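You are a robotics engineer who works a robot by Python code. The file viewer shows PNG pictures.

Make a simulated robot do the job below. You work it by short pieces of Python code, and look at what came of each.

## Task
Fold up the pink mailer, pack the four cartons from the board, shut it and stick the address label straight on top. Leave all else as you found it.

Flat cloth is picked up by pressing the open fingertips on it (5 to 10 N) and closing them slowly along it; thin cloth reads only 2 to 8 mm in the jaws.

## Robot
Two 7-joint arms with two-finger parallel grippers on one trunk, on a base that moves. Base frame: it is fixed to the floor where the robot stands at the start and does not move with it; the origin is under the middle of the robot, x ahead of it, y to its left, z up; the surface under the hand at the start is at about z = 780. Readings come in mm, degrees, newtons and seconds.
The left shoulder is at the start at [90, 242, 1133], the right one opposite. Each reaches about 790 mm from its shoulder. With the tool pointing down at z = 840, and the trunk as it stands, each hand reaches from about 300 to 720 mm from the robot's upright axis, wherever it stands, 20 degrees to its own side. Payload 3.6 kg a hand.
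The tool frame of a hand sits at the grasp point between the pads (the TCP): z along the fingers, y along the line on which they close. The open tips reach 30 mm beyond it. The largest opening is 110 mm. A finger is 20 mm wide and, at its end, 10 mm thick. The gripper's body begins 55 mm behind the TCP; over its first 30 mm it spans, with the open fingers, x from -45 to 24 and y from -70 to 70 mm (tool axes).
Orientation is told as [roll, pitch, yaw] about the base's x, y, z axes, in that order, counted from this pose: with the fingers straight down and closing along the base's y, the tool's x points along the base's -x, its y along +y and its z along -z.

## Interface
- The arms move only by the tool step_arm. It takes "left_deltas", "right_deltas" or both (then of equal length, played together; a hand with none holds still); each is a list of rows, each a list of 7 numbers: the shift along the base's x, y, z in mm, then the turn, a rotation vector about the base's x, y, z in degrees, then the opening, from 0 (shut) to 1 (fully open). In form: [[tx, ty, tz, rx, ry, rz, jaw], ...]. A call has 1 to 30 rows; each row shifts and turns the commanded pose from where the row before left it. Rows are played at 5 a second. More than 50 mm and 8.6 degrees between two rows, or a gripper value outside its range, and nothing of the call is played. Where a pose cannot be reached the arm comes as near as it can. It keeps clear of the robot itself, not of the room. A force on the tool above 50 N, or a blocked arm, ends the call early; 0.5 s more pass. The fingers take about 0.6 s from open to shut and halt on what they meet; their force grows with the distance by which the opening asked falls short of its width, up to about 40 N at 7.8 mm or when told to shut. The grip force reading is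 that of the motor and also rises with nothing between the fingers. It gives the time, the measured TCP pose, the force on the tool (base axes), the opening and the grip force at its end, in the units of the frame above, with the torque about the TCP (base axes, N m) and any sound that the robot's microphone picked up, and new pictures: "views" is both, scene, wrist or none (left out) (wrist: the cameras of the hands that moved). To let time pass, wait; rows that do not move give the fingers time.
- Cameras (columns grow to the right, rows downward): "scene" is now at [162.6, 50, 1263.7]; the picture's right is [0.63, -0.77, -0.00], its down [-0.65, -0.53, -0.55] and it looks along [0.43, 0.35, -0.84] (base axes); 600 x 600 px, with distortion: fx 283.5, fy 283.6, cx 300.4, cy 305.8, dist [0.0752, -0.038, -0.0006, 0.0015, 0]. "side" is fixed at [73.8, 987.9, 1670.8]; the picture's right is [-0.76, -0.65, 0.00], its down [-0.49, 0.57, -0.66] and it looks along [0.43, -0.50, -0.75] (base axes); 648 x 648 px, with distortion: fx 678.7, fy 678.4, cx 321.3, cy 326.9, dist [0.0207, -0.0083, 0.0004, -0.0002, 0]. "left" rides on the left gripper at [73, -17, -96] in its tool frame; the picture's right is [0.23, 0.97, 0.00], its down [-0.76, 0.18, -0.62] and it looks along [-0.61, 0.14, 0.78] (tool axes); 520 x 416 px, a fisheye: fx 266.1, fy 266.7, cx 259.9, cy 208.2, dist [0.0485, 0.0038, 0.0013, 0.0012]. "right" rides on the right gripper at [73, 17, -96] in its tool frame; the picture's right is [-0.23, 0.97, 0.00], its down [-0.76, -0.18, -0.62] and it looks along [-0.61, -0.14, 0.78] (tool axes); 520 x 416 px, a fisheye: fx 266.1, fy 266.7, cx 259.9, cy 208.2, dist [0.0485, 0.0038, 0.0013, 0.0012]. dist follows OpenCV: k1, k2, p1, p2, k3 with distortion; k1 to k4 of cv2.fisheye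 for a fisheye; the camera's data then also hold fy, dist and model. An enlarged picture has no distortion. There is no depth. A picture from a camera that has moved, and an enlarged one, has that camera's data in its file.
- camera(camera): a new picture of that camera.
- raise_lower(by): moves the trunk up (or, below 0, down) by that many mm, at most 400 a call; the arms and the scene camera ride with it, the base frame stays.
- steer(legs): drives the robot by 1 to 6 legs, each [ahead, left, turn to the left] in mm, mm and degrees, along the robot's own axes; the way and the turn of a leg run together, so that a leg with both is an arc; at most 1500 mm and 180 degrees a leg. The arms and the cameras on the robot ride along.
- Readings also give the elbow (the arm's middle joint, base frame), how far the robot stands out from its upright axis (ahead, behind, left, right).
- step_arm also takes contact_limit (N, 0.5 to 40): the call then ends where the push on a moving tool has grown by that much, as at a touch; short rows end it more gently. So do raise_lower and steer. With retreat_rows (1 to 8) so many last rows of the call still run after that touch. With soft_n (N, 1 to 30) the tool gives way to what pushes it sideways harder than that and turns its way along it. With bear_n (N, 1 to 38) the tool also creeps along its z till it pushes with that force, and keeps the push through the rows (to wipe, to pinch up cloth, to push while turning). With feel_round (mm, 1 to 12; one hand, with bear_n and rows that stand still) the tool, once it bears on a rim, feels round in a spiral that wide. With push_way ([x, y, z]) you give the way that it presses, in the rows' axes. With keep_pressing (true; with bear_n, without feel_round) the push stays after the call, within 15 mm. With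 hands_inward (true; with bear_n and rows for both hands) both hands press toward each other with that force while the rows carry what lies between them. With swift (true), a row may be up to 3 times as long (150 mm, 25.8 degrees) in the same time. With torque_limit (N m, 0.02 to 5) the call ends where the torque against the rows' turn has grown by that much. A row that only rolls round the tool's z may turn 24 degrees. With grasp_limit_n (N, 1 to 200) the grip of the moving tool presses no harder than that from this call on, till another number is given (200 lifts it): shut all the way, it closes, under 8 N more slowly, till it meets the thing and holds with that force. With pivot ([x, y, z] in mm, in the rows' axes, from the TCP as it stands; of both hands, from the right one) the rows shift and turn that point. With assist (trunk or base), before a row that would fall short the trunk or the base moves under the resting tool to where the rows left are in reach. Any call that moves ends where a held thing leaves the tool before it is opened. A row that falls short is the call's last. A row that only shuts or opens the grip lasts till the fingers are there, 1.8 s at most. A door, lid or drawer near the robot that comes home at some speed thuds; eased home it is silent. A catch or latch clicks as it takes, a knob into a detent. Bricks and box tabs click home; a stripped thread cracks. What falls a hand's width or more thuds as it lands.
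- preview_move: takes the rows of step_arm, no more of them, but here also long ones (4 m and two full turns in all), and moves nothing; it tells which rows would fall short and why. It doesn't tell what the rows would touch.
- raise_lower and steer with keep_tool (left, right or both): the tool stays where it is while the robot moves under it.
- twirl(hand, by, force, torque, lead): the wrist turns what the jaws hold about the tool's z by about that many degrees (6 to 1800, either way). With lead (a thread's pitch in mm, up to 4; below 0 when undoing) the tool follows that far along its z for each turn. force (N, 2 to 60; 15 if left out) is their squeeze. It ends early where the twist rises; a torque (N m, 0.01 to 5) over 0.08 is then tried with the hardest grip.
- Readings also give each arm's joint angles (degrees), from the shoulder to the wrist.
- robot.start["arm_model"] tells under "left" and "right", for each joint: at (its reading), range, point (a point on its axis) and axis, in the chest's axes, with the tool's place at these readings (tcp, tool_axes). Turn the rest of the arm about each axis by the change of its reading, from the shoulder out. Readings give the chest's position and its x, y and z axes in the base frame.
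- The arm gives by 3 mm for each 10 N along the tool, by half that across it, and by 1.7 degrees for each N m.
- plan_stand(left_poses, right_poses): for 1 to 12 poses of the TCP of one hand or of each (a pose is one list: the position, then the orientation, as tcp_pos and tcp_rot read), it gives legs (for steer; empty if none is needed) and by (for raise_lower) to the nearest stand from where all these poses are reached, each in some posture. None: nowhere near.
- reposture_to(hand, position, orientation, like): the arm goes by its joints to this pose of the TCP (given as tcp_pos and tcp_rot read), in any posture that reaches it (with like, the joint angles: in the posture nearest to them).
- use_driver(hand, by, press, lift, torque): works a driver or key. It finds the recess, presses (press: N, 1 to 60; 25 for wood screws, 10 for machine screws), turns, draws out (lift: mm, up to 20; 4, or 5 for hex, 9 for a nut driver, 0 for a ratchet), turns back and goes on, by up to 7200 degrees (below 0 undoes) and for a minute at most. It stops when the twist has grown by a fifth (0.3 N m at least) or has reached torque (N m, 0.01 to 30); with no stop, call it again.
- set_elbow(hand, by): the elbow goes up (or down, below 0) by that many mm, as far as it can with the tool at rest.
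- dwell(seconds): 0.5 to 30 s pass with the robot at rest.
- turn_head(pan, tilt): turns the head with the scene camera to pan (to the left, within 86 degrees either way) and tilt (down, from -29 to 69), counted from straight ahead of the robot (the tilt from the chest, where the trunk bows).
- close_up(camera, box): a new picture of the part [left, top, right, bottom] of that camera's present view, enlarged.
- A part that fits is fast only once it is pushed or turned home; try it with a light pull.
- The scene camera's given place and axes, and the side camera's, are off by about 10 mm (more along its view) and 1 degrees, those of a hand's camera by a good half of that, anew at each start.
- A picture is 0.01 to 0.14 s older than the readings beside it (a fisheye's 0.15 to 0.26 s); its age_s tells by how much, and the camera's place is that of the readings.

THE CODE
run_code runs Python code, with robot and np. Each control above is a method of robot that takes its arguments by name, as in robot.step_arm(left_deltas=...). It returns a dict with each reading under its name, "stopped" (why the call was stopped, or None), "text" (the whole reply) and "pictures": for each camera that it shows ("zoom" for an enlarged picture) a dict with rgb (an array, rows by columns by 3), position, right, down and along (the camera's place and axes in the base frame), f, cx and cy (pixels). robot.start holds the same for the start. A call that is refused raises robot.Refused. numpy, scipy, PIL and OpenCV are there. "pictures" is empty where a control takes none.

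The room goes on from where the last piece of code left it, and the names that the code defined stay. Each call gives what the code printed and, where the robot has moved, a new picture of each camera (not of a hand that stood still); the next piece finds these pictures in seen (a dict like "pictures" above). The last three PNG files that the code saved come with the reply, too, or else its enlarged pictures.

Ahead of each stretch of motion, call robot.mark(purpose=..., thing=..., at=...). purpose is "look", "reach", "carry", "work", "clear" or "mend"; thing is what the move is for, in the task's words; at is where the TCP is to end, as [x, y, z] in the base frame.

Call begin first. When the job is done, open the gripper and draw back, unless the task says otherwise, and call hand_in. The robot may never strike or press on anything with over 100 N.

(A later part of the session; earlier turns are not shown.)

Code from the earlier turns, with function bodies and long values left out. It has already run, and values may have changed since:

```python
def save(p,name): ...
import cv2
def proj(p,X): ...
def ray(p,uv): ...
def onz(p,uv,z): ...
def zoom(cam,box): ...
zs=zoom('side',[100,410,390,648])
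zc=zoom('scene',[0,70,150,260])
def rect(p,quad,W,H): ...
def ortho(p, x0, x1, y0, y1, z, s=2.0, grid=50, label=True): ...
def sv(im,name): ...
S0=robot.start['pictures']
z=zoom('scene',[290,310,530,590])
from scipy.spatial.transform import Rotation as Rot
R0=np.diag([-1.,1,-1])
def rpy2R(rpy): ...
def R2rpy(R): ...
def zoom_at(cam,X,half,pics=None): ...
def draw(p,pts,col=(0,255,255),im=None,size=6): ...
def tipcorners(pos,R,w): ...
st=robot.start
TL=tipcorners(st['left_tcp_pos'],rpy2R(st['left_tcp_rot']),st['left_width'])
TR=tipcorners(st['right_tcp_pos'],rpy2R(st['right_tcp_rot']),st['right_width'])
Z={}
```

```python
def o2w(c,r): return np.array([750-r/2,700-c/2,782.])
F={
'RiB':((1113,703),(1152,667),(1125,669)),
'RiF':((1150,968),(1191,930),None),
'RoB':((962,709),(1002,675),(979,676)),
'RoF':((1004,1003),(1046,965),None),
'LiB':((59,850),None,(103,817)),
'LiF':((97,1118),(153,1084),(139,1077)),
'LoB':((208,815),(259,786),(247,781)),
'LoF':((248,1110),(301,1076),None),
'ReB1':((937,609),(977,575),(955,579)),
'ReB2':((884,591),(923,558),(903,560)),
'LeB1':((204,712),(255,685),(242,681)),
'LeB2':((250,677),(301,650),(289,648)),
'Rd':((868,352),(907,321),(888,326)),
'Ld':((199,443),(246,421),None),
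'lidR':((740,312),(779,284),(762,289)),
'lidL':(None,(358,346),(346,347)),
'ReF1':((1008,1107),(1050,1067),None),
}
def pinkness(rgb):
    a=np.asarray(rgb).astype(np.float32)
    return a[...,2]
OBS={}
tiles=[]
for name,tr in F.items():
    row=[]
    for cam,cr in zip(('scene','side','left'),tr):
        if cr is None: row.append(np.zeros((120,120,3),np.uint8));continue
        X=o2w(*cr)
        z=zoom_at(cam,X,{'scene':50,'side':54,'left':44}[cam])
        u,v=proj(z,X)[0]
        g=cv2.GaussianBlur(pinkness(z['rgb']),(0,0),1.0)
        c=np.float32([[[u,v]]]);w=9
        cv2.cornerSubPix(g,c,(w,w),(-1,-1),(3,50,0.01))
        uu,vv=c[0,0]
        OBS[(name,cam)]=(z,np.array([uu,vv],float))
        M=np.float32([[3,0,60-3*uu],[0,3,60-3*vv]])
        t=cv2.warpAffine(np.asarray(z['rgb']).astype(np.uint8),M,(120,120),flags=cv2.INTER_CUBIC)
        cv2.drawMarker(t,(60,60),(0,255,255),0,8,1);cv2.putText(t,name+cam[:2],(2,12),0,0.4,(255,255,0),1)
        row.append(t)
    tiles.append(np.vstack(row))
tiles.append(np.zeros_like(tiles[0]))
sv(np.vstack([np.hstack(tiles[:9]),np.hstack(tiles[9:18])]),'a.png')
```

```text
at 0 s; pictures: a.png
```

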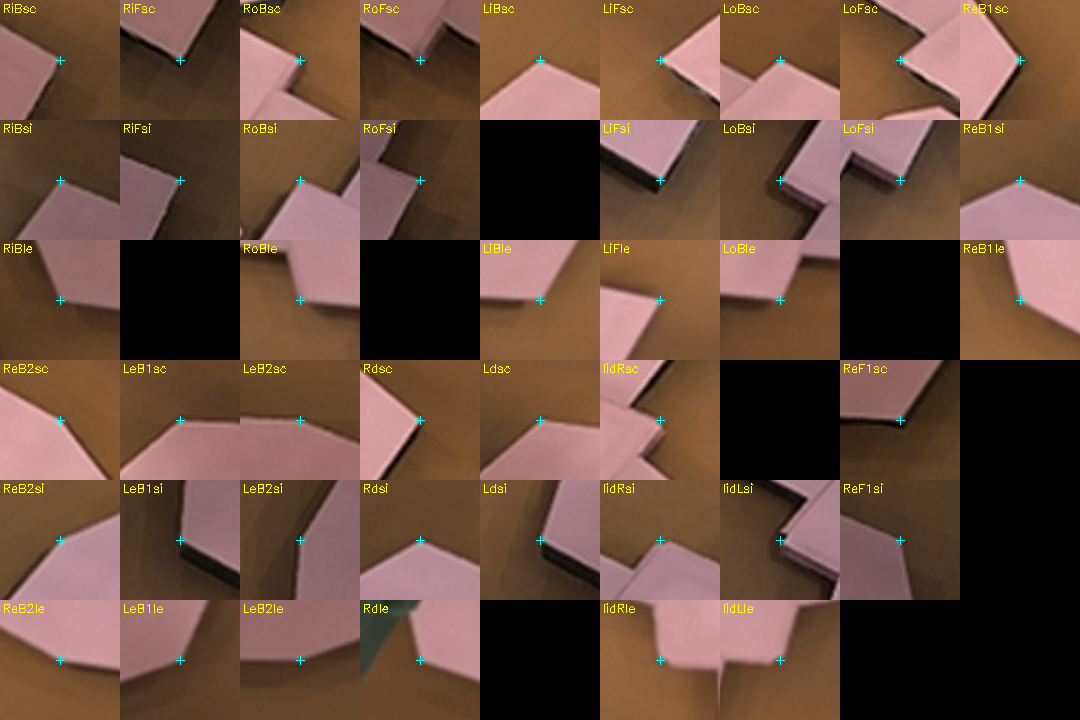

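```python
def darkcent(z,uv,rad):
    g=np.asarray(z['rgb']).astype(np.float32)[...,1]
    u,v=uv
    for it in range(3):
        yy,xx=np.mgrid[0:g.shape[0],0:g.shape[1]]
        m=(xx-u)**2+(yy-v)**2<rad**2
        vals=g[m];th=(np.percentile(vals,3)+np.percentile(vals,80))/2
        mm=(m&(g<th)).astype(np.uint8)
        n,lab,stt,cen=cv2.connectedComponentsWithStats(mm)
        k=1+np.argmax(stt[1:,4])
        pts=np.argwhere(lab==k)[:,::-1].astype(np.int32)
        Mo=cv2.moments(cv2.convexHull(pts))
        u,v=Mo['m10']/Mo['m00'],Mo['m01']/Mo['m00']
    return np.array([u,v])
def tile(z,uv,name,k=3):
    M=np.float32([[k,0,60-k*uv[0]],[0,k,60-k*uv[1]]])
    t=cv2.warpAffine(np.asarray(z['rgb']).astype(np.uint8),M,(120,120),flags=cv2.INTER_CUBIC)
    cv2.drawMarker(t,(60,60),(0,255,255),0,8,1);cv2.putText(t,name,(2,12),0,0.4,(255,255,0),1)
    return t
def montage(ts,n=10):
    ts=list(ts)
    while len(ts)%n: ts.append(np.zeros_like(ts[0]))
    return np.vstack([np.hstack(ts[i:i+n]) for i in range(0,len(ts),n)])
def corner(z,uv,w=9,ch=2):
    g=cv2.GaussianBlur(np.asarray(z['rgb']).astype(np.float32)[...,ch],(0,0),1.0)
    c=np.float32([[uv]]);cv2.cornerSubPix(g,c,(w,w),(-1,-1),(3,50,0.01));return c[0,0].astype(float)
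ts=[]
SL={'sRB':((818,801),(861,767),(839,766)),'sRF':((839,954),(883,918),None),'sLB':((372,864),(422,832),(408,829)),'sLF':((393,1018),(444,983),None)}
for name,tr in SL.items():
    for cam,cr in zip(('scene','side','left'),tr):
        if cr is None: continue
        X=o2w(*cr);z=zoom_at(cam,X,{'scene':50,'side':54,'left':44}[cam])
        uv=darkcent(z,proj(z,X)[0],80);OBS[(name,cam)]=(z,uv);ts.append(tile(z,uv,name+cam[:2],0.8))
def zoom_px(cam,uv,half,pics=None):
    p=(pics or S0)[cam]
    X=p['position']+500*ray(p,uv)[0]
    z=zoom_at(cam,X,half,pics);return z,proj(z,X)[0]
# more corners, from pixels of the start pictures
MORE={'fwL':{'scene':(111,331),'side':(519,503)},'fwR':{'scene':(205,390),'side':(577,387)},
'LeF1':{'scene':(93,308),'side':(488,534)},'LeF2':{'scene':(97,320),'side':(504,525)},
'lab_bl':{'scene':(441,231),'side':(375,182),'right':(366,234)},'lab_br':{'scene':(475,252),'side':(403,168),'right':(315,234)},
'lab_fl':{'scene':(404,258),'right':(375,161),'left':(53,206)},'lab_fr':{'scene':(440,283),'right':(323,160),'left':(15,189)},
'bd_bl':{'scene':(361,320),'side':(464,268),'right':(360,50),'left':(66,109)},'bd_br':{'scene':(507,379),'right':(184,129)}}
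for name,d in MORE.items():
    for cam,uv in d.items():
        z,u=zoom_px(cam,uv,{'scene':50,'side':54,'left':44,'right':44}[cam])
        u=corner(z,u,11,ch=2 if name[:2]!='bd' else 1);u=corner(z,u,7,ch=2 if name[:2]!='bd' else 1);OBS[(name,cam)]=(z,u);ts.append(tile(z,u,name+cam[:2],2))
HO=[] # (hand,cam,z,uv,kind,idx)
for key,hand,cam,lst in [('scL','left','scene',[((42,16),1),((199,96),-1),((267,130),-2)]),('scR1','right','scene',[((535,16),2)]),
   ('sdL','left','side',[((323,242),2),((379,190),1),((511,70),-1),((564,22),-2)]),('sdR','right','side',[((369,192),2),((408,161),1),((501,85),-1),((540,55),-2)])]:
    for uv,i in lst:
        u=darkcent(Z[key],uv,22 if cam=='scene' else 15);HO.append((hand,cam,Z[key],u,'s',i));ts.append(tile(Z[key],u,key+str(i),2))
for cam,lst in [('left',[((78,269),-2),((161,289),-1),((367,313),1),((425,315),2)]),('right',[((97,313),-2),((155,313),-1),((365,288),1),((448,268),2)])]:
    for uv,i in lst:
        u=darkcent(S0[cam],uv,14);HO.append((cam,cam,S0[cam],u,'s',i));ts.append(tile(S0[cam],u,cam+str(i),3))
for key,hand,cam,lst in [('scL','left','scene',[((139,333),(1,1)),((192,302),(-1,1))]),('sdL','left','side',[((413,243),(-1,-1)),((482,276),(1,-1))]),
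  ('sdR','right','side',[((376,300),(-1,-1)),((438,325),(1,-1))]),('scR2','right','scene',[((310,417),(1,-1)),((335,352),(-1,-1))]),('scR1','right','scene',[((243,364),(1,1))]),
  ('hL','left','left',[((110,251),(1,-1)),((110,293),(-1,-1)),((394,312),(1,1)),((378,345),(-1,1))]),('hR','right','right',[((130,311),(1,-1)),((147,345),(-1,-1)),((416,251),(1,1)),((416,294),(-1,1))])]:
    for uv,i in lst:
        HO.append((hand,cam,Z[key],np.array(uv,float),'t',i));ts.append(tile(Z[key],uv,key+str(i),3))
sv(montage(ts,11),'a.png')
```

```text
at 0 s; pictures: a.png
```

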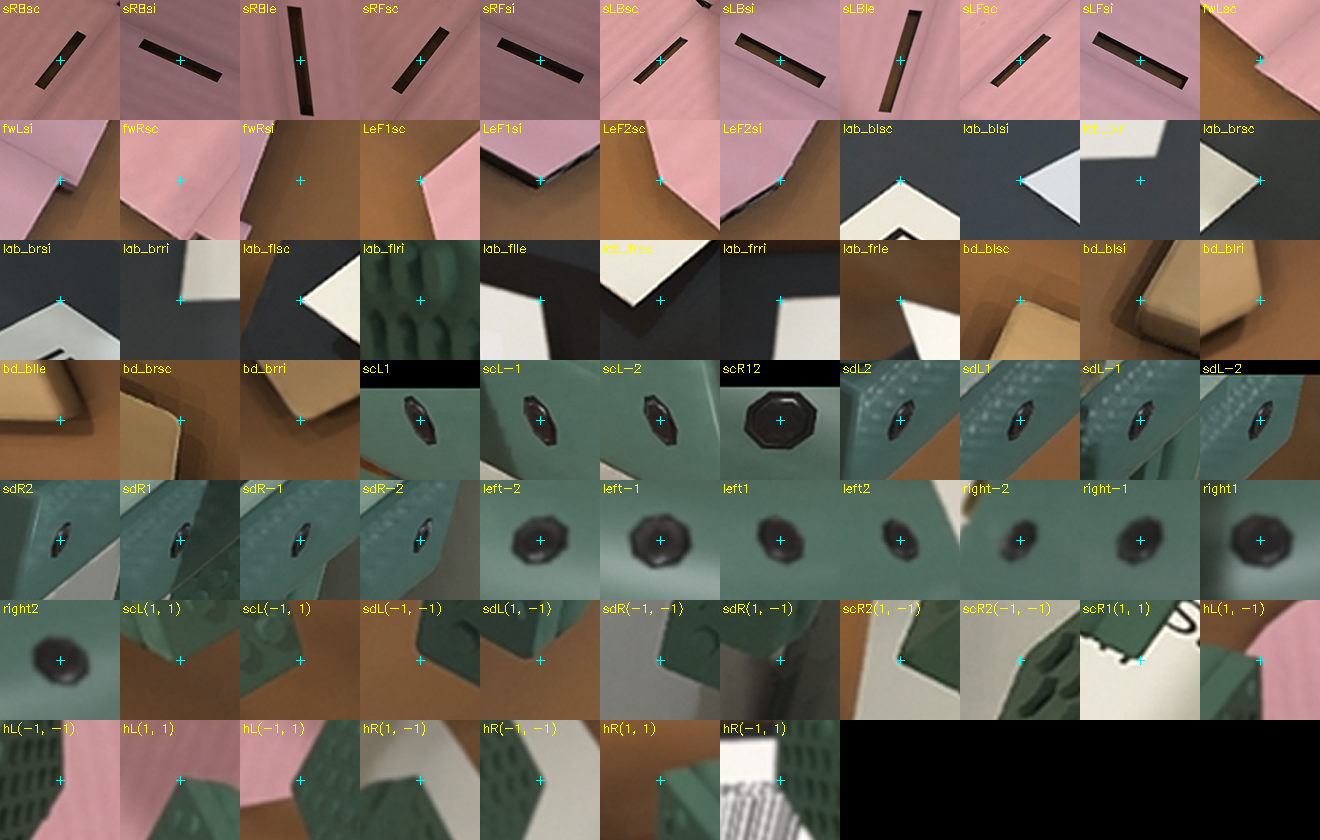

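```python
for k in [('fwL','scene'),('fwL','side'),('fwR','scene'),('fwR','side'),('lab_fl','right'),('bd_bl','side'),('bd_bl','right'),('bd_bl','left'),('bd_bl','scene')]: OBS.pop(k,None)
z,u=OBS[('lab_bl','right')];OBS[('lab_bl','right')]=(z,corner(z,u+[9,-12],7))
z,u=OBS[('lab_fr','scene')];OBS[('lab_fr','scene')]=(z,corner(z,u+[-13,3],7))
from scipy.optimize import least_squares
CAMS=['scene','side','left','right']
def corr(p,c):
    # c: 6-vector in camera axes (shift mm, rot deg)
    A=np.stack([p['right'],p['down'],p['along']],1).astype(float)
    U,_,Vt=np.linalg.svd(A);A=U@Vt
    q=dict(p);q['position']=p['position']+A@c[:3]
    B=A@Rot.from_rotvec(np.radians(c[3:6])).as_matrix()
    q['right'],q['down'],q['along']=B[:,0],B[:,1],B[:,2]
    return q
names=sorted({k[0] for k in OBS})
X0=[]
for n in names:
    k=[kk for kk in OBS if kk[0]==n][0];z,u=OBS[k]
    X0.append(onz(z,u,850 if n.startswith('lab') else 782)[0])
X0=np.array(X0)
HP={h:(np.array(st[h+'_tcp_pos']),rpy2R(st[h+'_tcp_rot'])) for h in('left','right')}
def unpack(x):
    C={c:x[6*i:6*i+6] for i,c in enumerate(CAMS)}
    return C,x[24:30],x[30:42].reshape(2,6),x[42:].reshape(-1,3)
def res(x,verbose=False):
    C,g,dh,X=unpack(x);out=[]
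    for (n,cam),(z,u) in OBS.items():
        q=corr(z,C[cam])
        e=(proj(q,X[names.index(n)])[0]-u)/(1.0 if n[:2]!='bd' else 3)
        if verbose and np.abs(e).max()>1.5:print(n,cam,e.round(1))
        out+=list(e)
    for hand,cam,z,u,kind,i in HO:
        if kind=='s': t=np.array([g[0],np.sign(i)*g[1 if abs(i)==1 else 2],g[3]])
        else: t=np.array([i[0]*g[4],i[1]*55,g[5]])
        pos,R=HP[hand];d=dh[0 if hand=='left' else 1]
        if cam!=hand: pos=pos+d[:3];R=Rot.from_rotvec(np.radians(d[3:])).as_matrix()@R
        e=(proj(corr(z,C[cam]),pos+R@t)[0]-u)/(1.0 if kind=='s' else 2.5)
        if verbose and np.abs(e).max()>1.5:print(hand,cam,kind,i,e.round(1))
        out+=list(e)
    for c in CAMS:
        s=(1 if c in('scene','side') else .55)
        out+=list(C[c][:3]/(np.array([7,7,12])*s))+list(C[c][3:]/(0.7*s))
    out+=list(dh[:,:3].ravel()/0.5)+list(dh[:,3:].ravel()/0.1)
    out+=[(g[5]-30)/0.3]
    zz=[X[names.index(n)][2] for n in('sRB','sRF','sLB','sLF')]
    out+=list((np.array(zz)-np.mean(zz))/0.2)
    return np.array(out)
x0=np.concatenate([np.zeros(24),[24,30,52,-62,9,30],np.zeros(12),X0.ravel()])
sol=least_squares(res,x0,loss='soft_l1',f_scale=1.5,x_scale='jac')
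CAL,g,dh,XF=unpack(sol.x);res(sol.x,True)
np.set_printoptions(precision=2,suppress=True,linewidth=160)
print(sol.cost,CAL,g,dh)
cov=np.linalg.inv(sol.jac.T@sol.jac);sd=np.sqrt(np.diag(cov))
for i,n in enumerate(names):print(n,XF[i],sd[42+3*i:45+3*i])
```

```text
right side s -2 [ 0.8 -1.6]
20.918322372129122 {'scene': array([15.69, -5.64, 18.42,  0.05,  0.04, -0.39]), 'side': array([-0.24,  0.97, 10.16, -0.24, -0.17,  0.15]), 'left': array([ 2.21, -0.75, -0.38,  0.08, -0.14, -0.26]), 'right': array([-2.63, -0.41,  1.24,  0.19, -0.14, -0.06])} [ 22.2   25.08  45.69 -62.95   9.27  29.99] [[ 0.11 -0.05 -0.26  0.01 -0.    0.02]
 [-0.24  0.07  0.43  0.03  0.03 -0.01]]
Ld [537.48 582.59 783.01] [0.89 0.76 0.92]
LeB1 [407.37 578.75 783.07] [0.8  0.72 0.75]
LeB2 [423.78 556.02 783.19] [0.79 0.68 0.75]
LeF1 [165.57 542.92 783.04] [0.87 0.73 1.01]
LeF2 [156.46 516.52 782.95] [0.87 0.71 1.03]
LiB [339.88 648.11 783.  ] [0.88 1.81 1.69]
LiF [210.07 628.88 783.11] [0.9  0.81 0.89]
LoB [357.7  577.28 782.53] [0.8  0.71 0.74]
LoF [213.76 555.85 782.23] [0.85 0.73 0.93]
Rd [585.59 258.3  782.57] [0.86 0.5  0.92]
ReB1 [459.78 224.05 782.66] [0.75 0.45 0.78]
ReB2 [469.05 250.6  782.65] [0.75 0.45 0.78]
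ReF1 [218.18 188.11 782.73] [0.76 0.53 1.02]
RiB [415.45 137.96 782.45] [0.74 0.48 0.8 ]
RiF [285.54 118.87 782.77] [0.75 0.51 0.95]
RoB [411.94 211.14 782.16] [0.73 0.45 0.77]
RoF [268.   189.53 782.15] [0.74 0.5  0.94]
bd_br [ 525.55 -111.12  784.81] [1.8  1.39 3.07]
lab_bl [701.29 111.9  854.9 ] [0.89 0.56 1.04]
lab_br [687.47  37.39 854.74] [0.92 0.57 1.04]
lab_fl [589.6  132.68 853.87] [0.79 0.49 0.89]
lab_fr [575.91  58.02 853.85] [0.72 0.46 0.85]
lidL [573.81 528.19 782.38] [0.9  0.69 0.96]
lidR [604.71 320.95 782.28] [0.89 0.52 0.96]
sLB [333.63 496.71 782.98] [0.77 0.6  0.74]
sLF [259.3  485.67 782.97] [0.79 0.64 0.77]
sRB [365.59 281.17 782.89] [0.73 0.44 0.75]
sRF [291.25 270.11 782.88] [0.72 0.51 0.77]
at 0 s; pictures: none, as the robot has not moved
```

```python
def cal(p,cam): return corr(p,CAL[cam])
def czoom(cam,box): return cal(zoom(cam,box),cam)
P=dict(zip(names,XF))
cen=(P['sLB']+P['sLF']+P['sRB']+P['sRF'])/4
vv=(P['sLB']+P['sLF']-P['sRB']-P['sRF']);ang=np.degrees(np.arctan2(-vv[0],vv[1]))
print(cen,ang)
def Rz(a): return Rot.from_euler('z',a,degrees=True).as_matrix()
B0=(np.array([cen[0],cen[1],0]),ang)
def w2b(X,B): return (np.asarray(X)-B[0])@Rz(B[1])
def b2w(X,B): return np.asarray(X)@Rz(B[1]).T+B[0]
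for n in names: print(n,w2b(P[n],B0))
def orthoB(p,B,x0,x1,y0,y1,z,s=2.0,grid=50):
    q=dict(p);q['position']=w2b(p['position'],B)
    for k in('right','down','along'):q[k]=p[k]@Rz(B[1])
    return ortho(q,x0,x1,y0,y1,z,s,grid)
zz=czoom('side',[330,280,590,570])
sv(orthoB(zz,B0,-190,170,-290,290,782.8,s=2.6,grid=20),'a.png')
zz=czoom('scene',[80,170,360,450])
sv(orthoB(zz,B0,-190,440,-290,290,782.8,s=2.0,grid=20),'b.png')
```

```text
[312.44 383.42 782.93] 8.432981303899668
Ld [251.81 164.01 783.01]
LeB1 [122.55 179.3  783.07]
LeB2 [135.44 154.41 783.19]
LeF1 [-121.89  179.31  783.04]
LeF2 [-134.78  154.54  782.95]
LiB [ 65.96 257.81 783.  ]
LiF [-65.26 257.82 783.11]
LoB [ 73.19 185.13 782.53]
LoF [-72.32 185.04 782.23]
Rd [ 251.85 -163.82  782.57]
ReB1 [ 122.37 -179.25  782.66]
ReB2 [ 135.44 -154.35  782.65]
ReF1 [-121.89 -179.37  782.73]
RiB [  65.9  -257.91  782.45]
RiF [ -65.41 -257.74  782.77]
RoB [  73.16 -185.01  782.16]
RoF [ -72.4  -185.28  782.15]
bd_br [ 138.28 -520.44  784.81]
lab_bl [ 344.82 -325.61  854.9 ]
lab_br [ 320.23 -397.28  854.74]
lab_fl [ 237.39 -288.67  853.87]
lab_fr [ 212.9  -360.51  853.85]
lidL [279.78 104.88 782.38]
lidR [ 279.95 -104.66  782.28]
sLB [ 37.57 108.96 782.98]
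sLF [-37.57 108.94 782.97]
sRB [  37.58 -108.93  782.89]
sRF [ -37.58 -108.97  782.88]
at 0 s; pictures: a.png, b.png
```

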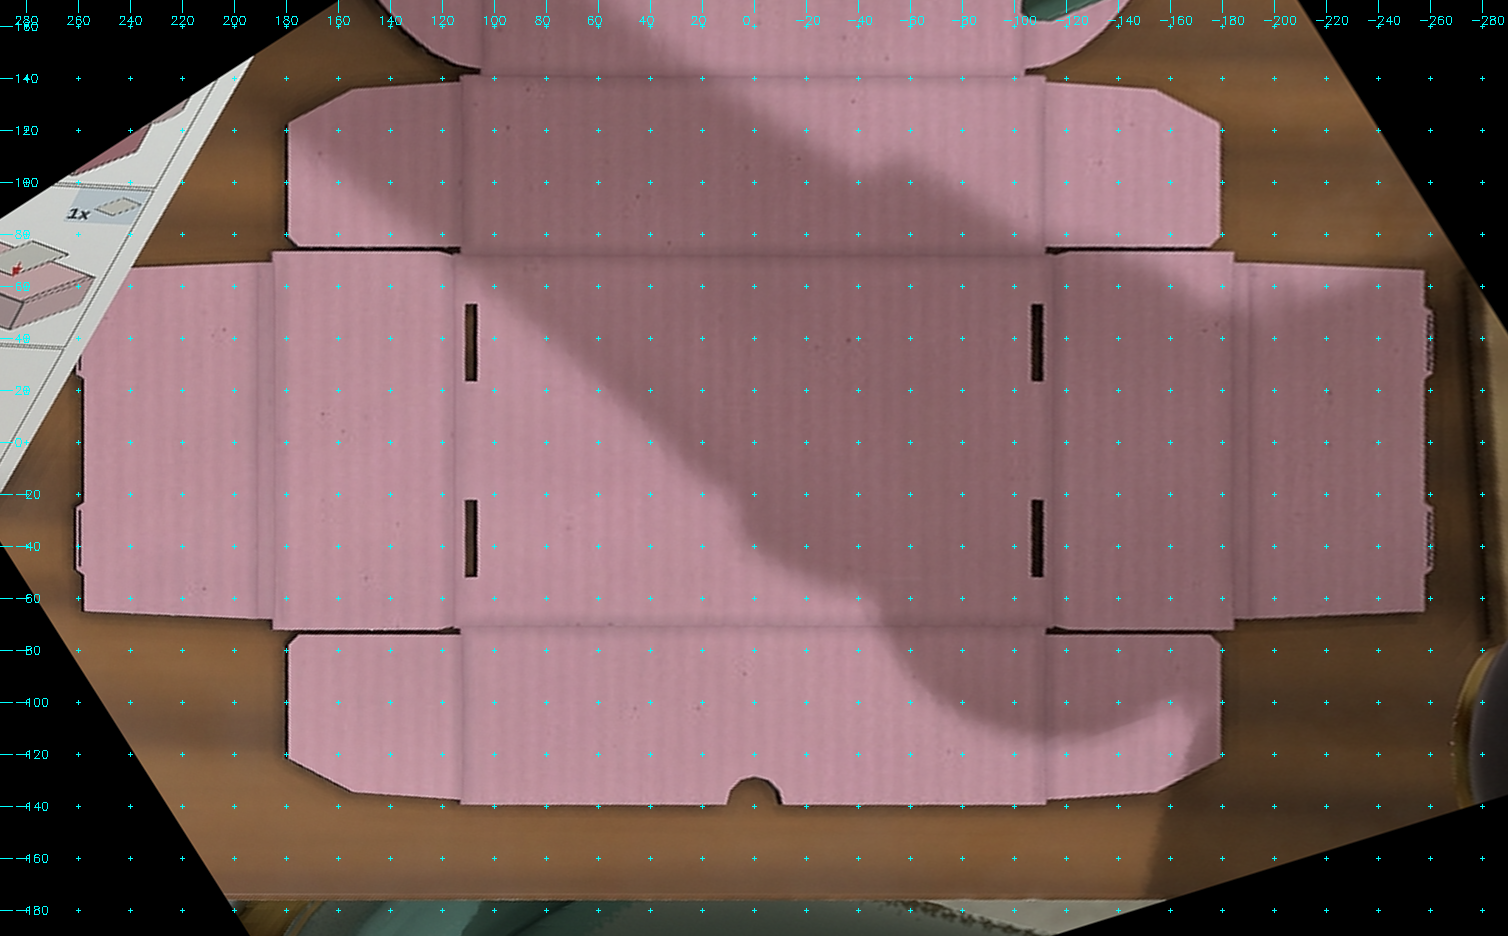

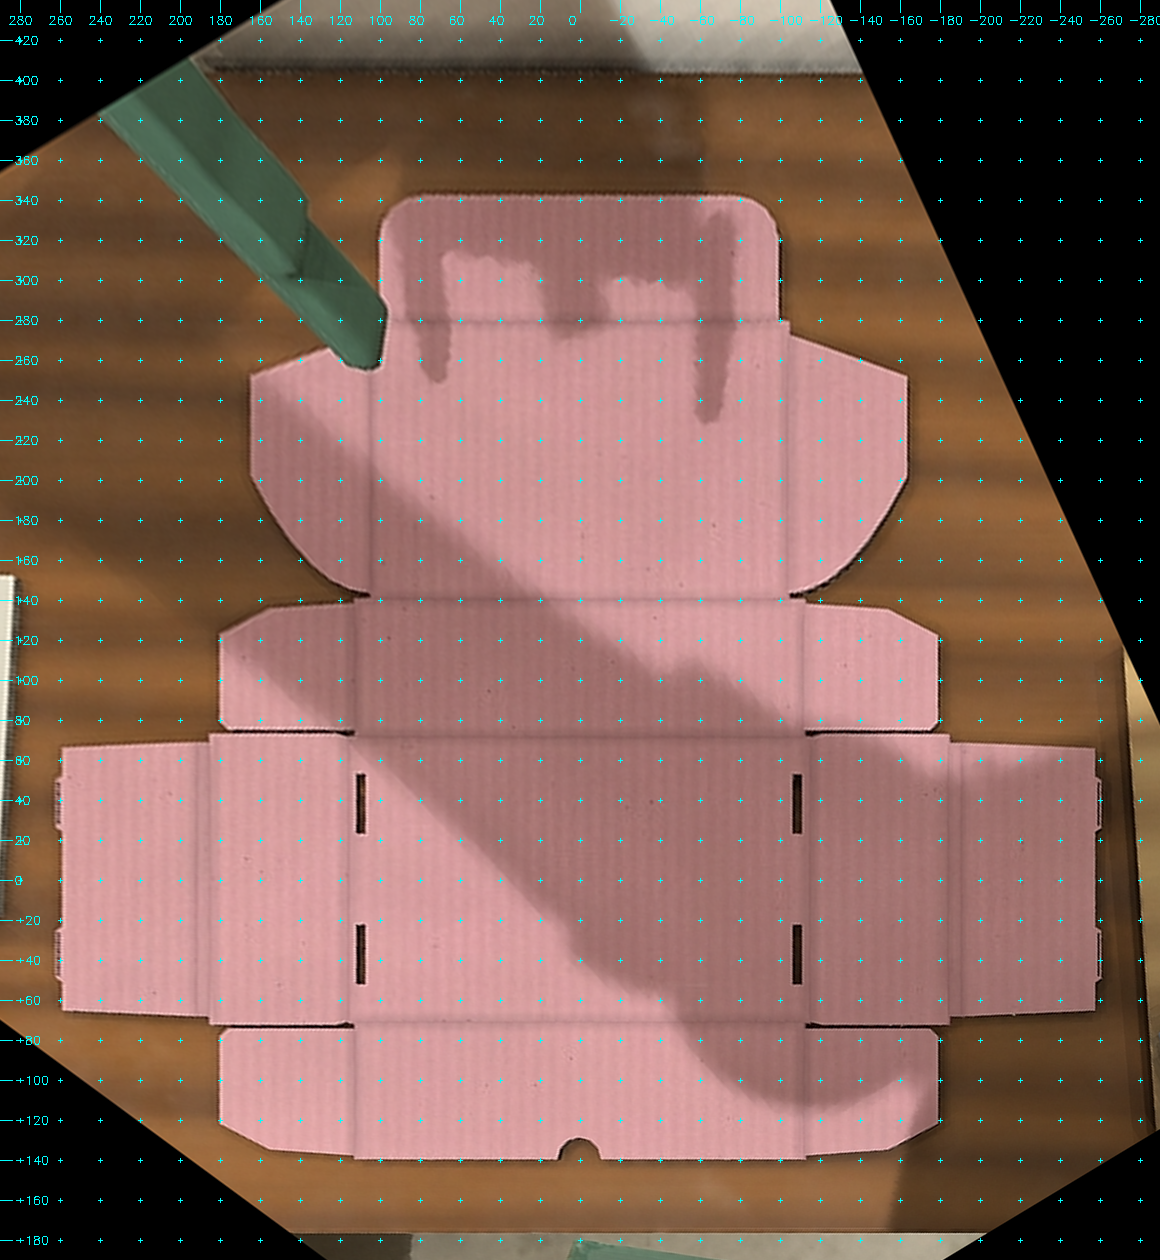

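```python
def tri(obs):
    A=np.zeros((3,3));b=np.zeros(3);L=[]
    for p,uv in obs:
        d=ray(p,uv)[0];M=np.eye(3)-np.outer(d,d);A+=M;b+=M@p['position'];L.append((M,p['position']))
    X=np.linalg.solve(A,b)
    return X,max(np.linalg.norm(M@(X-o)) for M,o in L)
czs,czc=cal(zs,'side'),cal(zc,'scene')
for n,a,b in [('top right',(440,121),(357,151)),('top left',(15,606),(86,33)),('bottom right',(629,439),(383,574))]:
    X,e=tri([(czs,a),(czc,b)]);print(n,X,w2b(X,B0),e)
for uv in [(383,574),(572,447),(157,424)]: print(w2b(onz(czc,uv,781)[0],B0))
C0={k:cal(v,k) for k,v in S0.items()}
print('table corners',w2b(onz(C0['scene'],[(553,282),(151,134)],781),B0),w2b(onz(C0['side'],[(0,566),(402,148)],781),B0))
CZ={}
CZ['pow']=czoom('scene',[368,310,468,410]);CZ['soap']=czoom('scene',[413,385,513,485]);CZ['cream']=czoom('scene',[302,390,402,490]);CZ['lip']=czoom('scene',[418,480,518,580])
sv(np.vstack([np.hstack([CZ['pow']['rgb'],CZ['soap']['rgb']]),np.hstack([CZ['cream']['rgb'],CZ['lip']['rgb']])]).astype(np.uint8),'a.png')
CZ['rc']=czoom('right',[120,0,320,110]);save(CZ['rc'],'b.png')
CZ['disp_r']=czoom('right',[285,145,395,255]);save(CZ['disp_r'],'c.png')
CZ['disp_sc']=czoom('scene',[385,205,505,325]);CZ['disp_sd']=czoom('side',[335,140,445,250])
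```

```text
top right [ 380.82  680.36 1008.88] [ 111.19  283.7  1008.88] 0.6479764086248546
top left [ 352.57  967.69 1010.03] [ 125.38  572.07 1010.03] 0.9394589617762344
bottom right [251.28 667.76 784.03] [-18.8  290.24 784.03] 0.3191987685950928
[-17.45 294.19 781.  ]
[150.73 281.81 781.  ]
[ -2.87 588.26 781.  ]
table corners [[ 405.13 -563.91  781.  ]
 [ 398.62  577.82  781.  ]] [[ 402.45  560.93  781.  ]
 [ 399.34 -554.05  781.  ]]
at 0 s; pictures: a.png, b.png, c.png
```

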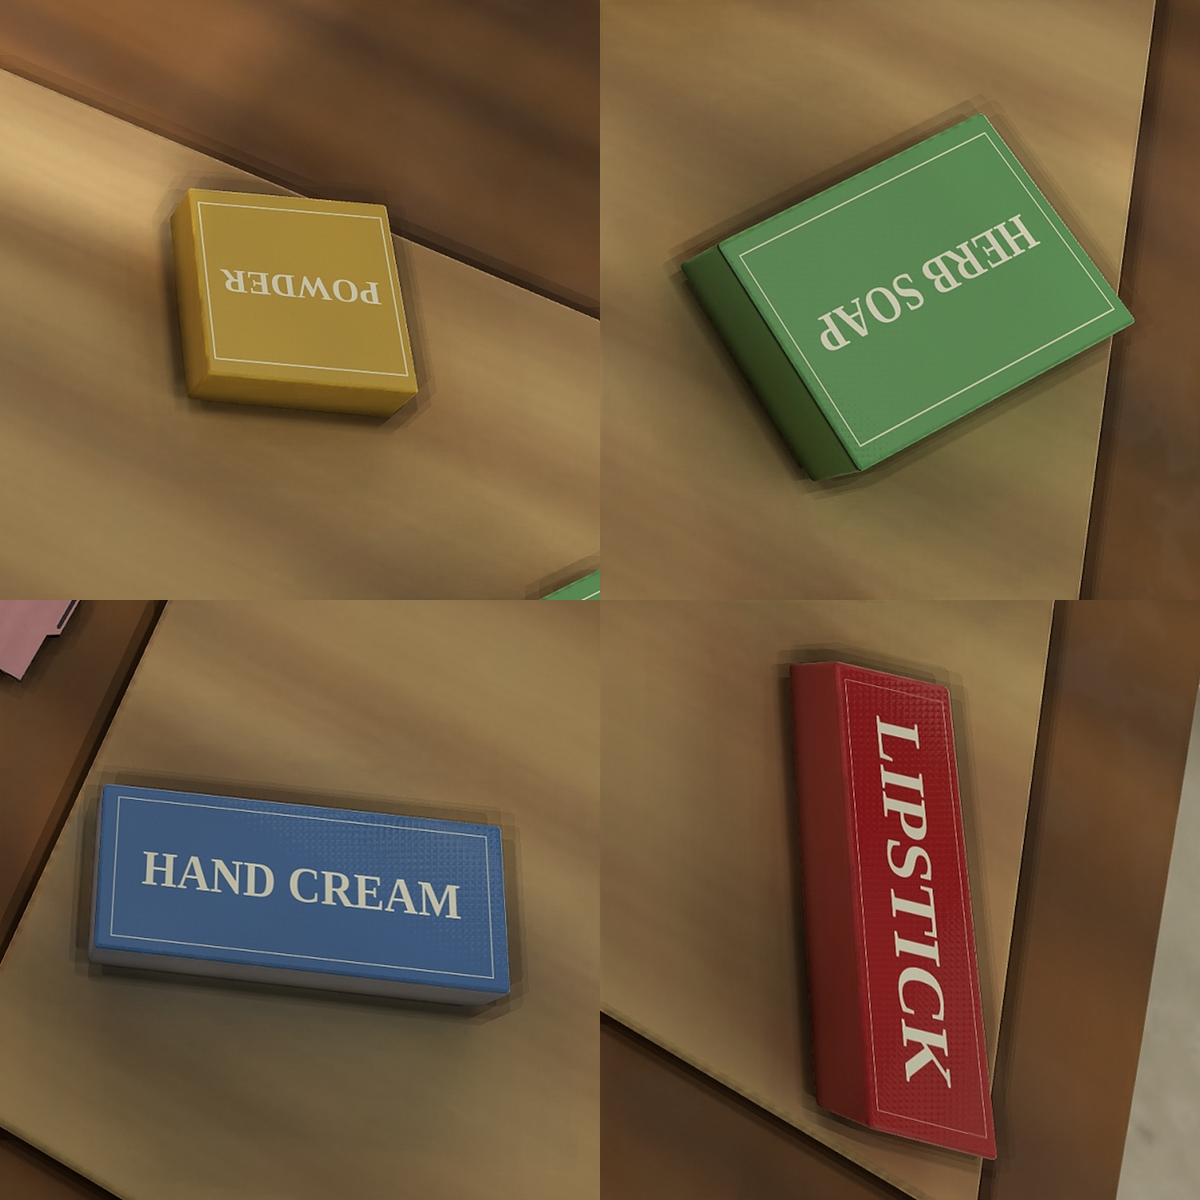

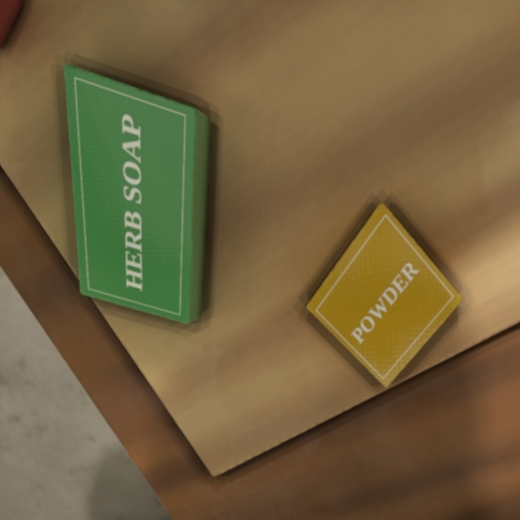

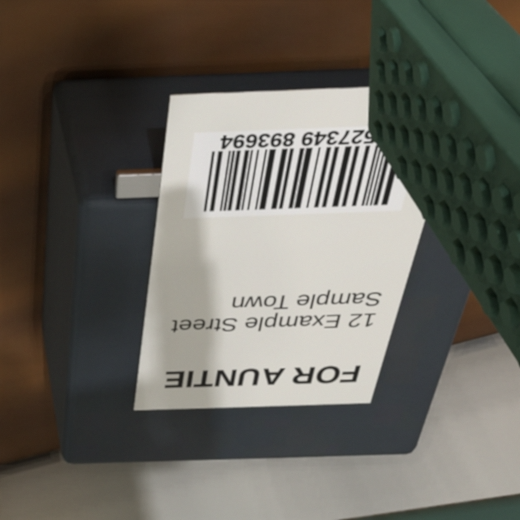

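```python
def T2(a,b,pa,pb):
    out=[]
    for u,v in zip(pa,pb):
        X,e=tri([(a,u),(b,v)]);out.append(X);print(X,round(e,2))
    return np.array(out)
print('powder');Pw=T2(CZ['pow'],CZ['rc'],[(189,188),(386,205),(417,392),(210,371)],[(461,298),(387,388),(308,308),(384,203)])
print('soap');So=T2(CZ['soap'],CZ['rc'],[(118,245),(385,114),(534,320),(260,472)],[(197,109),(189,322),(80,292),(65,66)])
def zbelow(p,uv,xy):
    d=ray(p,uv)[0];o=p['position'];t=((xy-o[:2])@d[:2])/(d[:2]@d[:2]);return o[2]+t*d[2]
print('board z',zbelow(CZ['soap'],(82,265),So[0,:2]),zbelow(CZ['soap'],(213,481),So[3,:2]),zbelow(CZ['pow'],(189,398),Pw[3,:2]),zbelow(CZ['pow'],(393,417),Pw[2,:2]))
for zb in (785,787,789):
    b=onz(CZ['cream'],[(89,362),(483,407)],zb);l=onz(CZ['lip'],[(191,64),(218,504)],zb)
    print(zb,zbelow(CZ['cream'],(96,346),b[0,:2]),zbelow(CZ['cream'],(510,393),b[1,:2]),zbelow(CZ['lip'],(235,61),l[0,:2]),zbelow(CZ['lip'],(268,527),l[1,:2]))
print('disp')
D=T2(CZ['disp_sc'],CZ['disp_r'],[(275,81),(533,240),(350,368),(340,379),(372,380),(289,493)],[(417,452),(62,463),(116,198),(116,175),(79,202),(56,80)])
print(w2b(D,B0))
```

```text
powder
[461.82  55.56 807.65] 0.31
[494.38  10.27 805.57] 0.4
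[448.8  -20.75 804.62] 0.31
[417.43  25.3  806.97] 0.52
soap
[370.69 -43.56 811.32] 0.39
[440.4  -80.22 812.55] 0.84
[ 416.62 -125.64  812.4 ] 0.04
[347.05 -89.91 809.95] 0.12
board z 788.0767063943065 785.766658477308 786.5297359651556 786.6141702113276
785 813.3117849519397 811.065130049437 807.4524327429328 806.9958900548942
787 815.1903816399583 812.9533605823897 809.3561548253921 808.9015698307479
789 817.0689783279767 814.8415911153427 811.2598769078513 810.8072496066017
disp
[723.27 125.93 858.53] 0.62
[713.83  11.83 848.77] 0.53
[606.79  40.87 851.22] 0.15
[598.13  41.58 852.78] 0.14
[606.16  31.58 851.2 ] 0.95
[603.    32.24 783.33] 0.17
[[ 368.62 -314.95  858.53]
 [ 342.55 -426.44  848.77]
 [ 240.94 -382.01  851.22]
 [ 232.47 -380.04  852.78]
 [ 238.95 -391.1   851.2 ]
 [ 235.91 -389.99  783.33]]
at 0 s; pictures: none, as the robot has not moved
```

```python
def Rx(a): return Rot.from_euler('x',a,degrees=True).as_matrix()
def Ry(a): return Rot.from_euler('y',a,degrees=True).as_matrix()
def bpose(p,Rb,B=None):
    B=B or B0
    return list(b2w(np.array(p,float),B))+list(R2rpy(Rz(B[1])@Rb@R0))
I3=np.eye(3)
RP=[bpose([-90,-30,811],Rz(90)),bpose([292,0,811],Rz(90)),bpose([0,-210,811],I3),bpose([0,-110,860],I3),bpose([-110,-470,830],I3),bpose([90,-380,830],I3)]
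LP=[bpose([-40,60,811],I3),bpose([0,210,811],I3),bpose([0,110,860],I3),bpose([50,0,811],I3)]
r=robot.plan_stand(left_poses=LP,right_poses=RP);print(r['text'])
r=robot.plan_stand(left_poses=LP,right_poses=RP[:1]+RP[2:]);print(r['text'])
```

```text
legs: [[0.0, 450.0, 0.0], [0.0, 0.0, 15.0]]
by: 100.0
legs: [[-75.0, 225.0, 0.0]]
by: 0.0
at 0 s; pictures: scene, side
```

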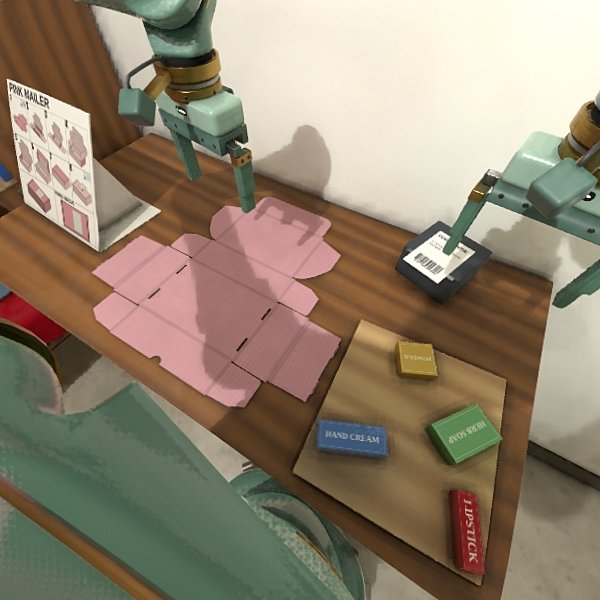

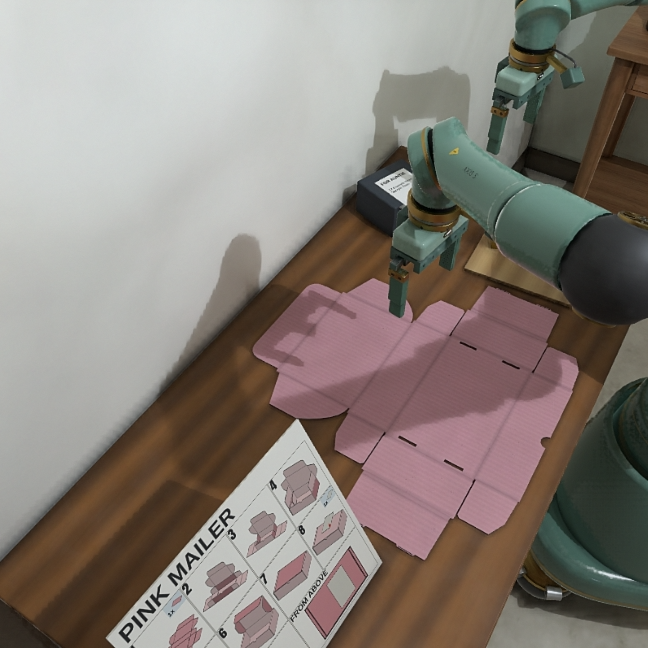

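```python
AM=robot.start['arm_model']
def fk(h,q,pts=False):
    m=AM[h];R=np.eye(3);t=np.zeros(3);P_=[];A_=[]
    for i in range(7):
        a=np.array(m['axis'][i]);a=a/np.linalg.norm(a);p=np.array(m['point'][i])
        P_.append(R@p+t);A_.append(R@a)
        Ri=Rot.from_rotvec(a*np.radians(q[i]-m['at'][i])).as_matrix()
        t=R@(p-Ri@p)+t;R=R@Ri
    x=R@np.array(m['tcp'])+t;Rt=R@np.array(m['tool_axes']).T
    return (x,Rt,np.array(P_),np.array(A_)) if pts else (x,Rt)
def chest(r): return np.array(r['chest position']),np.array(r['chest axes']).T
def ikstep(h,q,x,Rt,iters=30,null=0.05):
    q=np.array(q,float);rg=np.array(AM[h]['range']);mid=rg.mean(1);half=(rg[:,1]-rg[:,0])/2
    for it in range(iters):
        xx,RR,P_,A_=fk(h,q,True)
        e=np.concatenate([(x-xx)/200,Rot.from_matrix(Rt@RR.T).as_rotvec()])
        J=np.vstack([np.cross(A_,xx-P_).T/200,A_.T])
        Ji=J.T@np.linalg.inv(J@J.T+1e-4*np.eye(6))
        gq=-((q-mid)/half)**5
        dq=Ji@e+(np.eye(7)-Ji@J)@gq*null*(it<iters-6)
        dq=np.clip(dq,-.3,.3)
        q=np.clip(q+np.degrees(dq),rg[:,0],rg[:,1])
    xx,RR=fk(h,q)
    return q,np.linalg.norm(x-xx),np.degrees(Rot.from_matrix(Rt@RR.T).magnitude())
def follow(h,q,x,Rt,n=12):
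    x0,Ra=fk(h,q);rv=Rot.from_matrix(Rt@Ra.T).as_rotvec()
    for s in np.linspace(0,1,n+1)[1:]:
        q,ep,er=ikstep(h,q,x0+s*(x-x0),Rot.from_rotvec(rv*s).as_matrix()@Ra,iters=12 if s<1 else 30)
    return q,ep,er
cp0,cR0=chest(st)
def standchest(u,v,yaw=0,dz=0):
    # chest in box frame
    return np.array([u,v,dz])+Rz(yaw)@cp0,Rz(yaw)@cR0
def tryposes(h,q,ch,poses):
    for name,p,Rb in poses:
        q,ep,er=follow(h,q,ch[1].T@(np.array(p,float)-ch[0]),ch[1].T@Rb@R0)
        el=ch[1]@fk(h,q,True)[2][3]+ch[0]
        print(h,name,q.round(0),round(ep,1),round(er,1),'elbow',el.round(0))
    return q
ch=standchest(-420,-20)
qL=st['left_joint angles'];qR=st['right_joint angles']
tryposes('left',qL,ch,[('kept',w2b(st['left_tcp_pos'],B0),Rz(-8.4)),('hold',[-40,80,811],I3),('hold90',[0,80,811],Rz(-90)),('front',[-90,40,811],Rz(-90)),('tuck',[292,0,811],Rz(-90)),('side',[0,210,811],I3)])
tryposes('right',qR,ch,[('kept',w2b(st['right_tcp_pos'],B0),Rz(-8.4)),('hold',[-40,-80,811],I3),('hold-90',[0,-80,811],Rz(-90)),('front',[-90,-40,811],Rz(-90)),('tuck',[292,0,811],Rz(-90)),('side',[0,-210,811],I3),('front90',[-90,-40,811],Rz(90)),('tuck90',[292,0,811],Rz(90))])
```

```text
left kept [ -66.  147.   84.   90.  136. -106.  100.] 139.8 18.8 elbow [ -59.  368. 1192.]
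left hold [-66. 147.  55. 122.  97. -69. 117.] 66.3 10.2 elbow [ -59.  372. 1178.]
left hold90 [-66. 147.  55. 114. 102. -68.  18.] 72.4 10.5 elbow [ -59.  372. 1178.]
left front [-66. 147.  58. 129.  93. -74.  44.] 107.5 17.4 elbow [ -59.  371. 1179.]
left tuck [-66. 147.  58.  61. 129. -70. -21.] 303.7 30.5 elbow [ -59.  371. 1179.]
left side [-58. 142.  36. 119.  99. -54.  89.] 0.0 0.0 elbow [ -83.  402. 1201.]
right kept [ 133.   53. -124.   84. -102.  102. -172.] 0.0 6.4 elbow [-146. -496. 1231.]
right hold [  99.   21. -114.  116. -127.   82. -105.] 0.0 0.0 elbow [ -30. -348. 1110.]
right hold-90 [  94.   22. -107.  108. -129.   88.  -27.] 0.0 0.0 elbow [ -35. -354. 1087.]
right front [  97.   13. -113.  120. -131.   85.   -4.] 0.0 0.0 elbow [ -22. -304. 1099.]
right tuck [  90.  -22. -123.    5.  -78.   92.  -91.] 99.5 10.2 elbow [ -59. -121. 1066.]
right side [ -66.  -23. -147.    2. -164.  164. -137.] 915.4 131.1 elbow [-610. -125. 1096.]
right front90 [ -66.  -23. -147.    2. -164.  164. -172.] 843.6 119.9 elbow [-610. -125. 1096.]
right tuck90 [ -66.  -23. -147.    2. -164.  164. -172.] 1209.0 119.9 elbow [-610. -125. 1096.]
at 0 s; pictures: none, as the robot has not moved
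```

```python
def rodr(a,t):
    K=np.array([[0,-a[2],a[1]],[a[2],0,-a[0]],[-a[1],a[0],0]]);return np.eye(3)+np.sin(t)*K+(1-np.cos(t))*K@K
AMn={h:dict(ax=np.array(AM[h]['axis'])/np.linalg.norm(AM[h]['axis'],axis=1,keepdims=True),pt=np.array(AM[h]['point']),at=np.array(AM[h]['at']),tcp=np.array(AM[h]['tcp']),R=Rot.from_matrix(np.array(AM[h]['tool_axes']).T).as_matrix(),rg=np.array(AM[h]['range'])) for h in AM}
def fk(h,q,pts=False):
    m=AMn[h];R=np.eye(3);t=np.zeros(3);P_=[];A_=[]
    for i in range(7):
        a=m['ax'][i];p=m['pt'][i]
        P_.append(R@p+t);A_.append(R@a)
        Ri=rodr(a,np.radians(q[i]-m['at'][i]));t=R@(p-Ri@p)+t;R=R@Ri
    x=R@m['tcp']+t;Rt=R@m['R']
    return (x,Rt,np.array(P_),np.array(A_)) if pts else (x,Rt)
def ikstep(h,q,x,Rt,iters=30,null=0.05):
    q=np.array(q,float);rg=AMn[h]['rg'];mid=rg.mean(1);half=(rg[:,1]-rg[:,0])/2
    for it in range(iters):
        xx,RR,P_,A_=fk(h,q,True)
        e=np.concatenate([(x-xx)/200,Rot.from_matrix(Rt@RR.T).as_rotvec()])
        J=np.vstack([np.cross(A_,xx-P_).T/200,A_.T])
        gq=-((q-mid)/half)**7*null*(it<iters-4)
        free=np.ones(7)
        for k in range(3):
            Jf=J*free;Ji=Jf.T@np.linalg.inv(Jf@Jf.T+(1e-4+0.05*e@e)*np.eye(6))
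            dq=Ji@e+(np.diag(free)-Ji@Jf)@gq
            bad=((q<=rg[:,0]+1e-6)&(dq<0))|((q>=rg[:,1]-1e-6)&(dq>0))
            if not bad.any():break
            free[bad]=0
        dq*=min(1,0.2/max(np.abs(dq).max(),1e-9))
        q=np.clip(q+np.degrees(dq),rg[:,0],rg[:,1])
    xx,RR=fk(h,q)
    return q,np.linalg.norm(x-xx),np.degrees(Rot.from_matrix(Rt@RR.T).magnitude())
for su,sv_,sy in [(-385,-170,0),(-380,-130,5),(-375,-150,10)]:
    print(su,sv_,sy);ch=standchest(su,sv_,sy)
    tryposes('left',qL,ch,[('kept',w2b(st['left_tcp_pos'],B0),Rz(-8.4)),('front',[-90,45,811],Rz(-90)),('over',[-45,45,845],Ry(30)@Rz(-90)),('tuck',[292,60,811],Rz(-90)),('tuckup',[72,60,1060],Rz(-90)),('tuckover',[-50,60,1030],Rz(-90)),('side',[0,210,811],I3),('hold',[0,40,811],I3)])
    tryposes('right',qR,ch,[('kept',w2b(st['right_tcp_pos'],B0),Rz(-8.4)),('hold',[0,-110,811],I3),('hold-90',[0,-110,811],Rz(-90)),('side',[0,-210,811],I3),('hold',[0,-40,811],I3),('lip',[-110,-470,830],I3)])
```

```text
-385 -170 0
left kept [-47. 145.  61. 107. 138. -88.  80.] 0.0 0.0 elbow [ -57.  229. 1264.]
left front [-61. 139.  32. 143.  75. -62.  33.] 0.0 0.0 elbow [ -53.  263. 1188.]
left over [-61. 142.  42. 116. 141. -76. -14.] 0.0 0.0 elbow [ -43.  249. 1193.]
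left tuck [-66. 147.  46.  77. 123. -52. -41.] 69.8 13.7 elbow [ -25.  224. 1175.]
left tuckup [-34. 135.  55. 112. 147. -95.  -7.] 0.0 0.0 elbow [-116.  277. 1290.]
left tuckover [-24. 124.  51. 140. 142. -90.   7.] 0.0 0.0 elbow [-167.  318. 1281.]
left side [-43. 115.  18. 120.  98. -57.  63.] 0.0 0.0 elbow [-165.  351. 1193.]
left hold [-59. 143.  37. 126.  93. -56. 101.] 0.0 0.0 elbow [ -44.  248. 1198.]
right kept [ 124.   45. -107.  100. -107.  105. -152.] 0.0 0.0 elbow [ -71. -612. 1221.]
right hold [  96.   -0. -110.   97. -122.   84. -105.] 0.0 0.0 elbow [  15. -382. 1098.]
right hold-90 [  92.    1. -106.   97. -128.   90.  -18.] 0.0 0.0 elbow [  12. -389. 1078.]
right side [ 103.   15. -118.  113. -120.   75. -102.] 0.0 0.0 elbow [  13. -468. 1132.]
right hold [  95.  -13. -109.   81. -118.   85. -109.] 0.0 0.0 elbow [  -0. -314. 1094.]
right lip [ 113.   79. -136.  144. -138.   82. -135.] 9.6 2.3 elbow [-211. -713. 1131.]
-380 -130 5
left kept [ -66.  147.   86.  107.  131. -101.   91.] 21.8 5.9 elbow [ -54.  288. 1193.]
left front [-66. 147.  44. 139.  83. -64.  32.] 10.2 2.2 elbow [ -56.  295. 1174.]
left over [-66. 147.  52. 115. 139. -77.  -8.] 15.2 3.8 elbow [ -55.  293. 1177.]
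left tuck [-66. 147.  52.  86. 114. -47. -35.] 109.7 20.0 elbow [ -55.  293. 1177.]
left tuckup [-44. 145.  67. 107. 147. -97.  -1.] 0.0 0.0 elbow [ -97.  293. 1281.]
left tuckover [-37. 137.  66. 136. 141. -88.  13.] 0.0 0.0 elbow [-136.  328. 1288.]
left side [-52. 130.  27. 120.  98. -53.  72.] 0.0 0.0 elbow [-133.  366. 1205.]
left hold [-66. 147.  49. 123.  96. -62. 102.] 14.7 3.2 elbow [ -55.  294. 1176.]
right kept [ 128.   59. -109.  107. -112.  109. -157.] 0.0 0.0 elbow [ -81. -602. 1207.]
right hold [  96.   13. -110.  110. -127.   85. -100.] 0.0 0.0 elbow [  41. -380. 1098.]
right hold-90 [  92.   14. -106.  110. -131.   90.  -13.] 0.0 0.0 elbow [  38. -386. 1079.]
right side [ 104.   29. -121.  123. -126.   76.  -99.] 0.0 0.0 elbow [  26. -466. 1133.]
right hold [  98.   -0. -111.   97. -120.   83. -100.] 0.0 0.0 elbow [  37. -308. 1104.]
right lip [ 115.  104. -134.  144. -142.   90. -157.] 10.6 2.6 elbow [-292. -674. 1102.]
-375 -150 10
left kept [-66. 147.  86. 108. 129. -96.  85.] 33.4 9.0 elbow [ -87.  294. 1193.]
left front [-66. 147.  45. 137.  84. -64.  24.] 12.4 2.7 elbow [ -89.  301. 1174.]
left over [-66. 147.  54. 115. 139. -79. -11.] 24.7 6.3 elbow [ -88.  299. 1178.]
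left tuck [-66. 147.  54.  88. 111. -45. -37.] 131.1 22.9 elbow [ -88.  299. 1178.]
left tuckup [ -56.  147.   82.  103.  145. -110.    5.] 0.0 0.0 elbow [-101.  292. 1237.]
left tuckover [-40. 139.  68. 133. 141. -89.   9.] 0.0 0.0 elbow [-159.  321. 1283.]
left side [-55. 134.  30. 115. 102. -53.  65.] 0.0 0.0 elbow [-150.  352. 1204.]
left hold [-66. 147.  50. 122.  96. -60.  95.] 22.9 4.9 elbow [ -88.  300. 1176.]
right kept [ 129.   66. -108.  113. -114.  113. -154.] 0.0 0.0 elbow [ -62. -619. 1195.]
right hold [  96.   16. -110.  112. -129.   86.  -95.] 0.0 0.0 elbow [  66. -376. 1094.]
right hold-90 [  92.   17. -106.  112. -133.   91.   -8.] 0.0 0.0 elbow [  63. -382. 1077.]
right side [ 104.   31. -122.  127. -129.   76.  -93.] 0.0 0.0 elbow [  55. -462. 1132.]
right hold [  98.    2. -111.   99. -121.   83.  -95.] 0.0 0.0 elbow [  59. -304. 1105.]
right lip [ 104.  109. -127.  144. -138.   85. -156.] 23.5 5.7 elbow [-268. -684. 1113.]
at 0 s; pictures: none, as the robot has not moved
```

```python
def allsol(h,ch,p,Rb,n=40,seed=0):
    rng=np.random.default_rng(seed);rg=AMn[h]['rg'];out=[]
    for i in range(n):
        q=rg[:,0]+rng.random(7)*(rg[:,1]-rg[:,0])
        q,ep,er=ikstep(h,q,ch[1].T@(np.array(p,float)-ch[0]),ch[1].T@Rb@R0,iters=120,null=0.15)
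        if ep<.5 and er<.3 and all(np.abs(q-o).max()>25 for o in out): out.append(q)
    return out
ch=standchest(-385,-150,0)
for q in allsol('left',ch,[-90,45,880],Rz(-90)):
    print('---',q.round(0),(ch[1]@fk('left',q,True)[2][3]+ch[0]).round(0))
for q in allsol('right',ch,[0,-110,850],I3):
    print('--R',q.round(0),(ch[1]@fk('right',q,True)[2][3]+ch[0]).round(0))
```

```text
--R [ 103.    3. -109.  103. -117.   84. -104.] [  18. -383. 1135.]
--R [  59.    2.  -66.  103.  164.  155. -163.] [ -55. -374.  934.]
--R [ 93.   6. -99. 103. 110. -99. 129.] [  14. -396. 1082.]
at 0 s; pictures: none, as the robot has not moved
```

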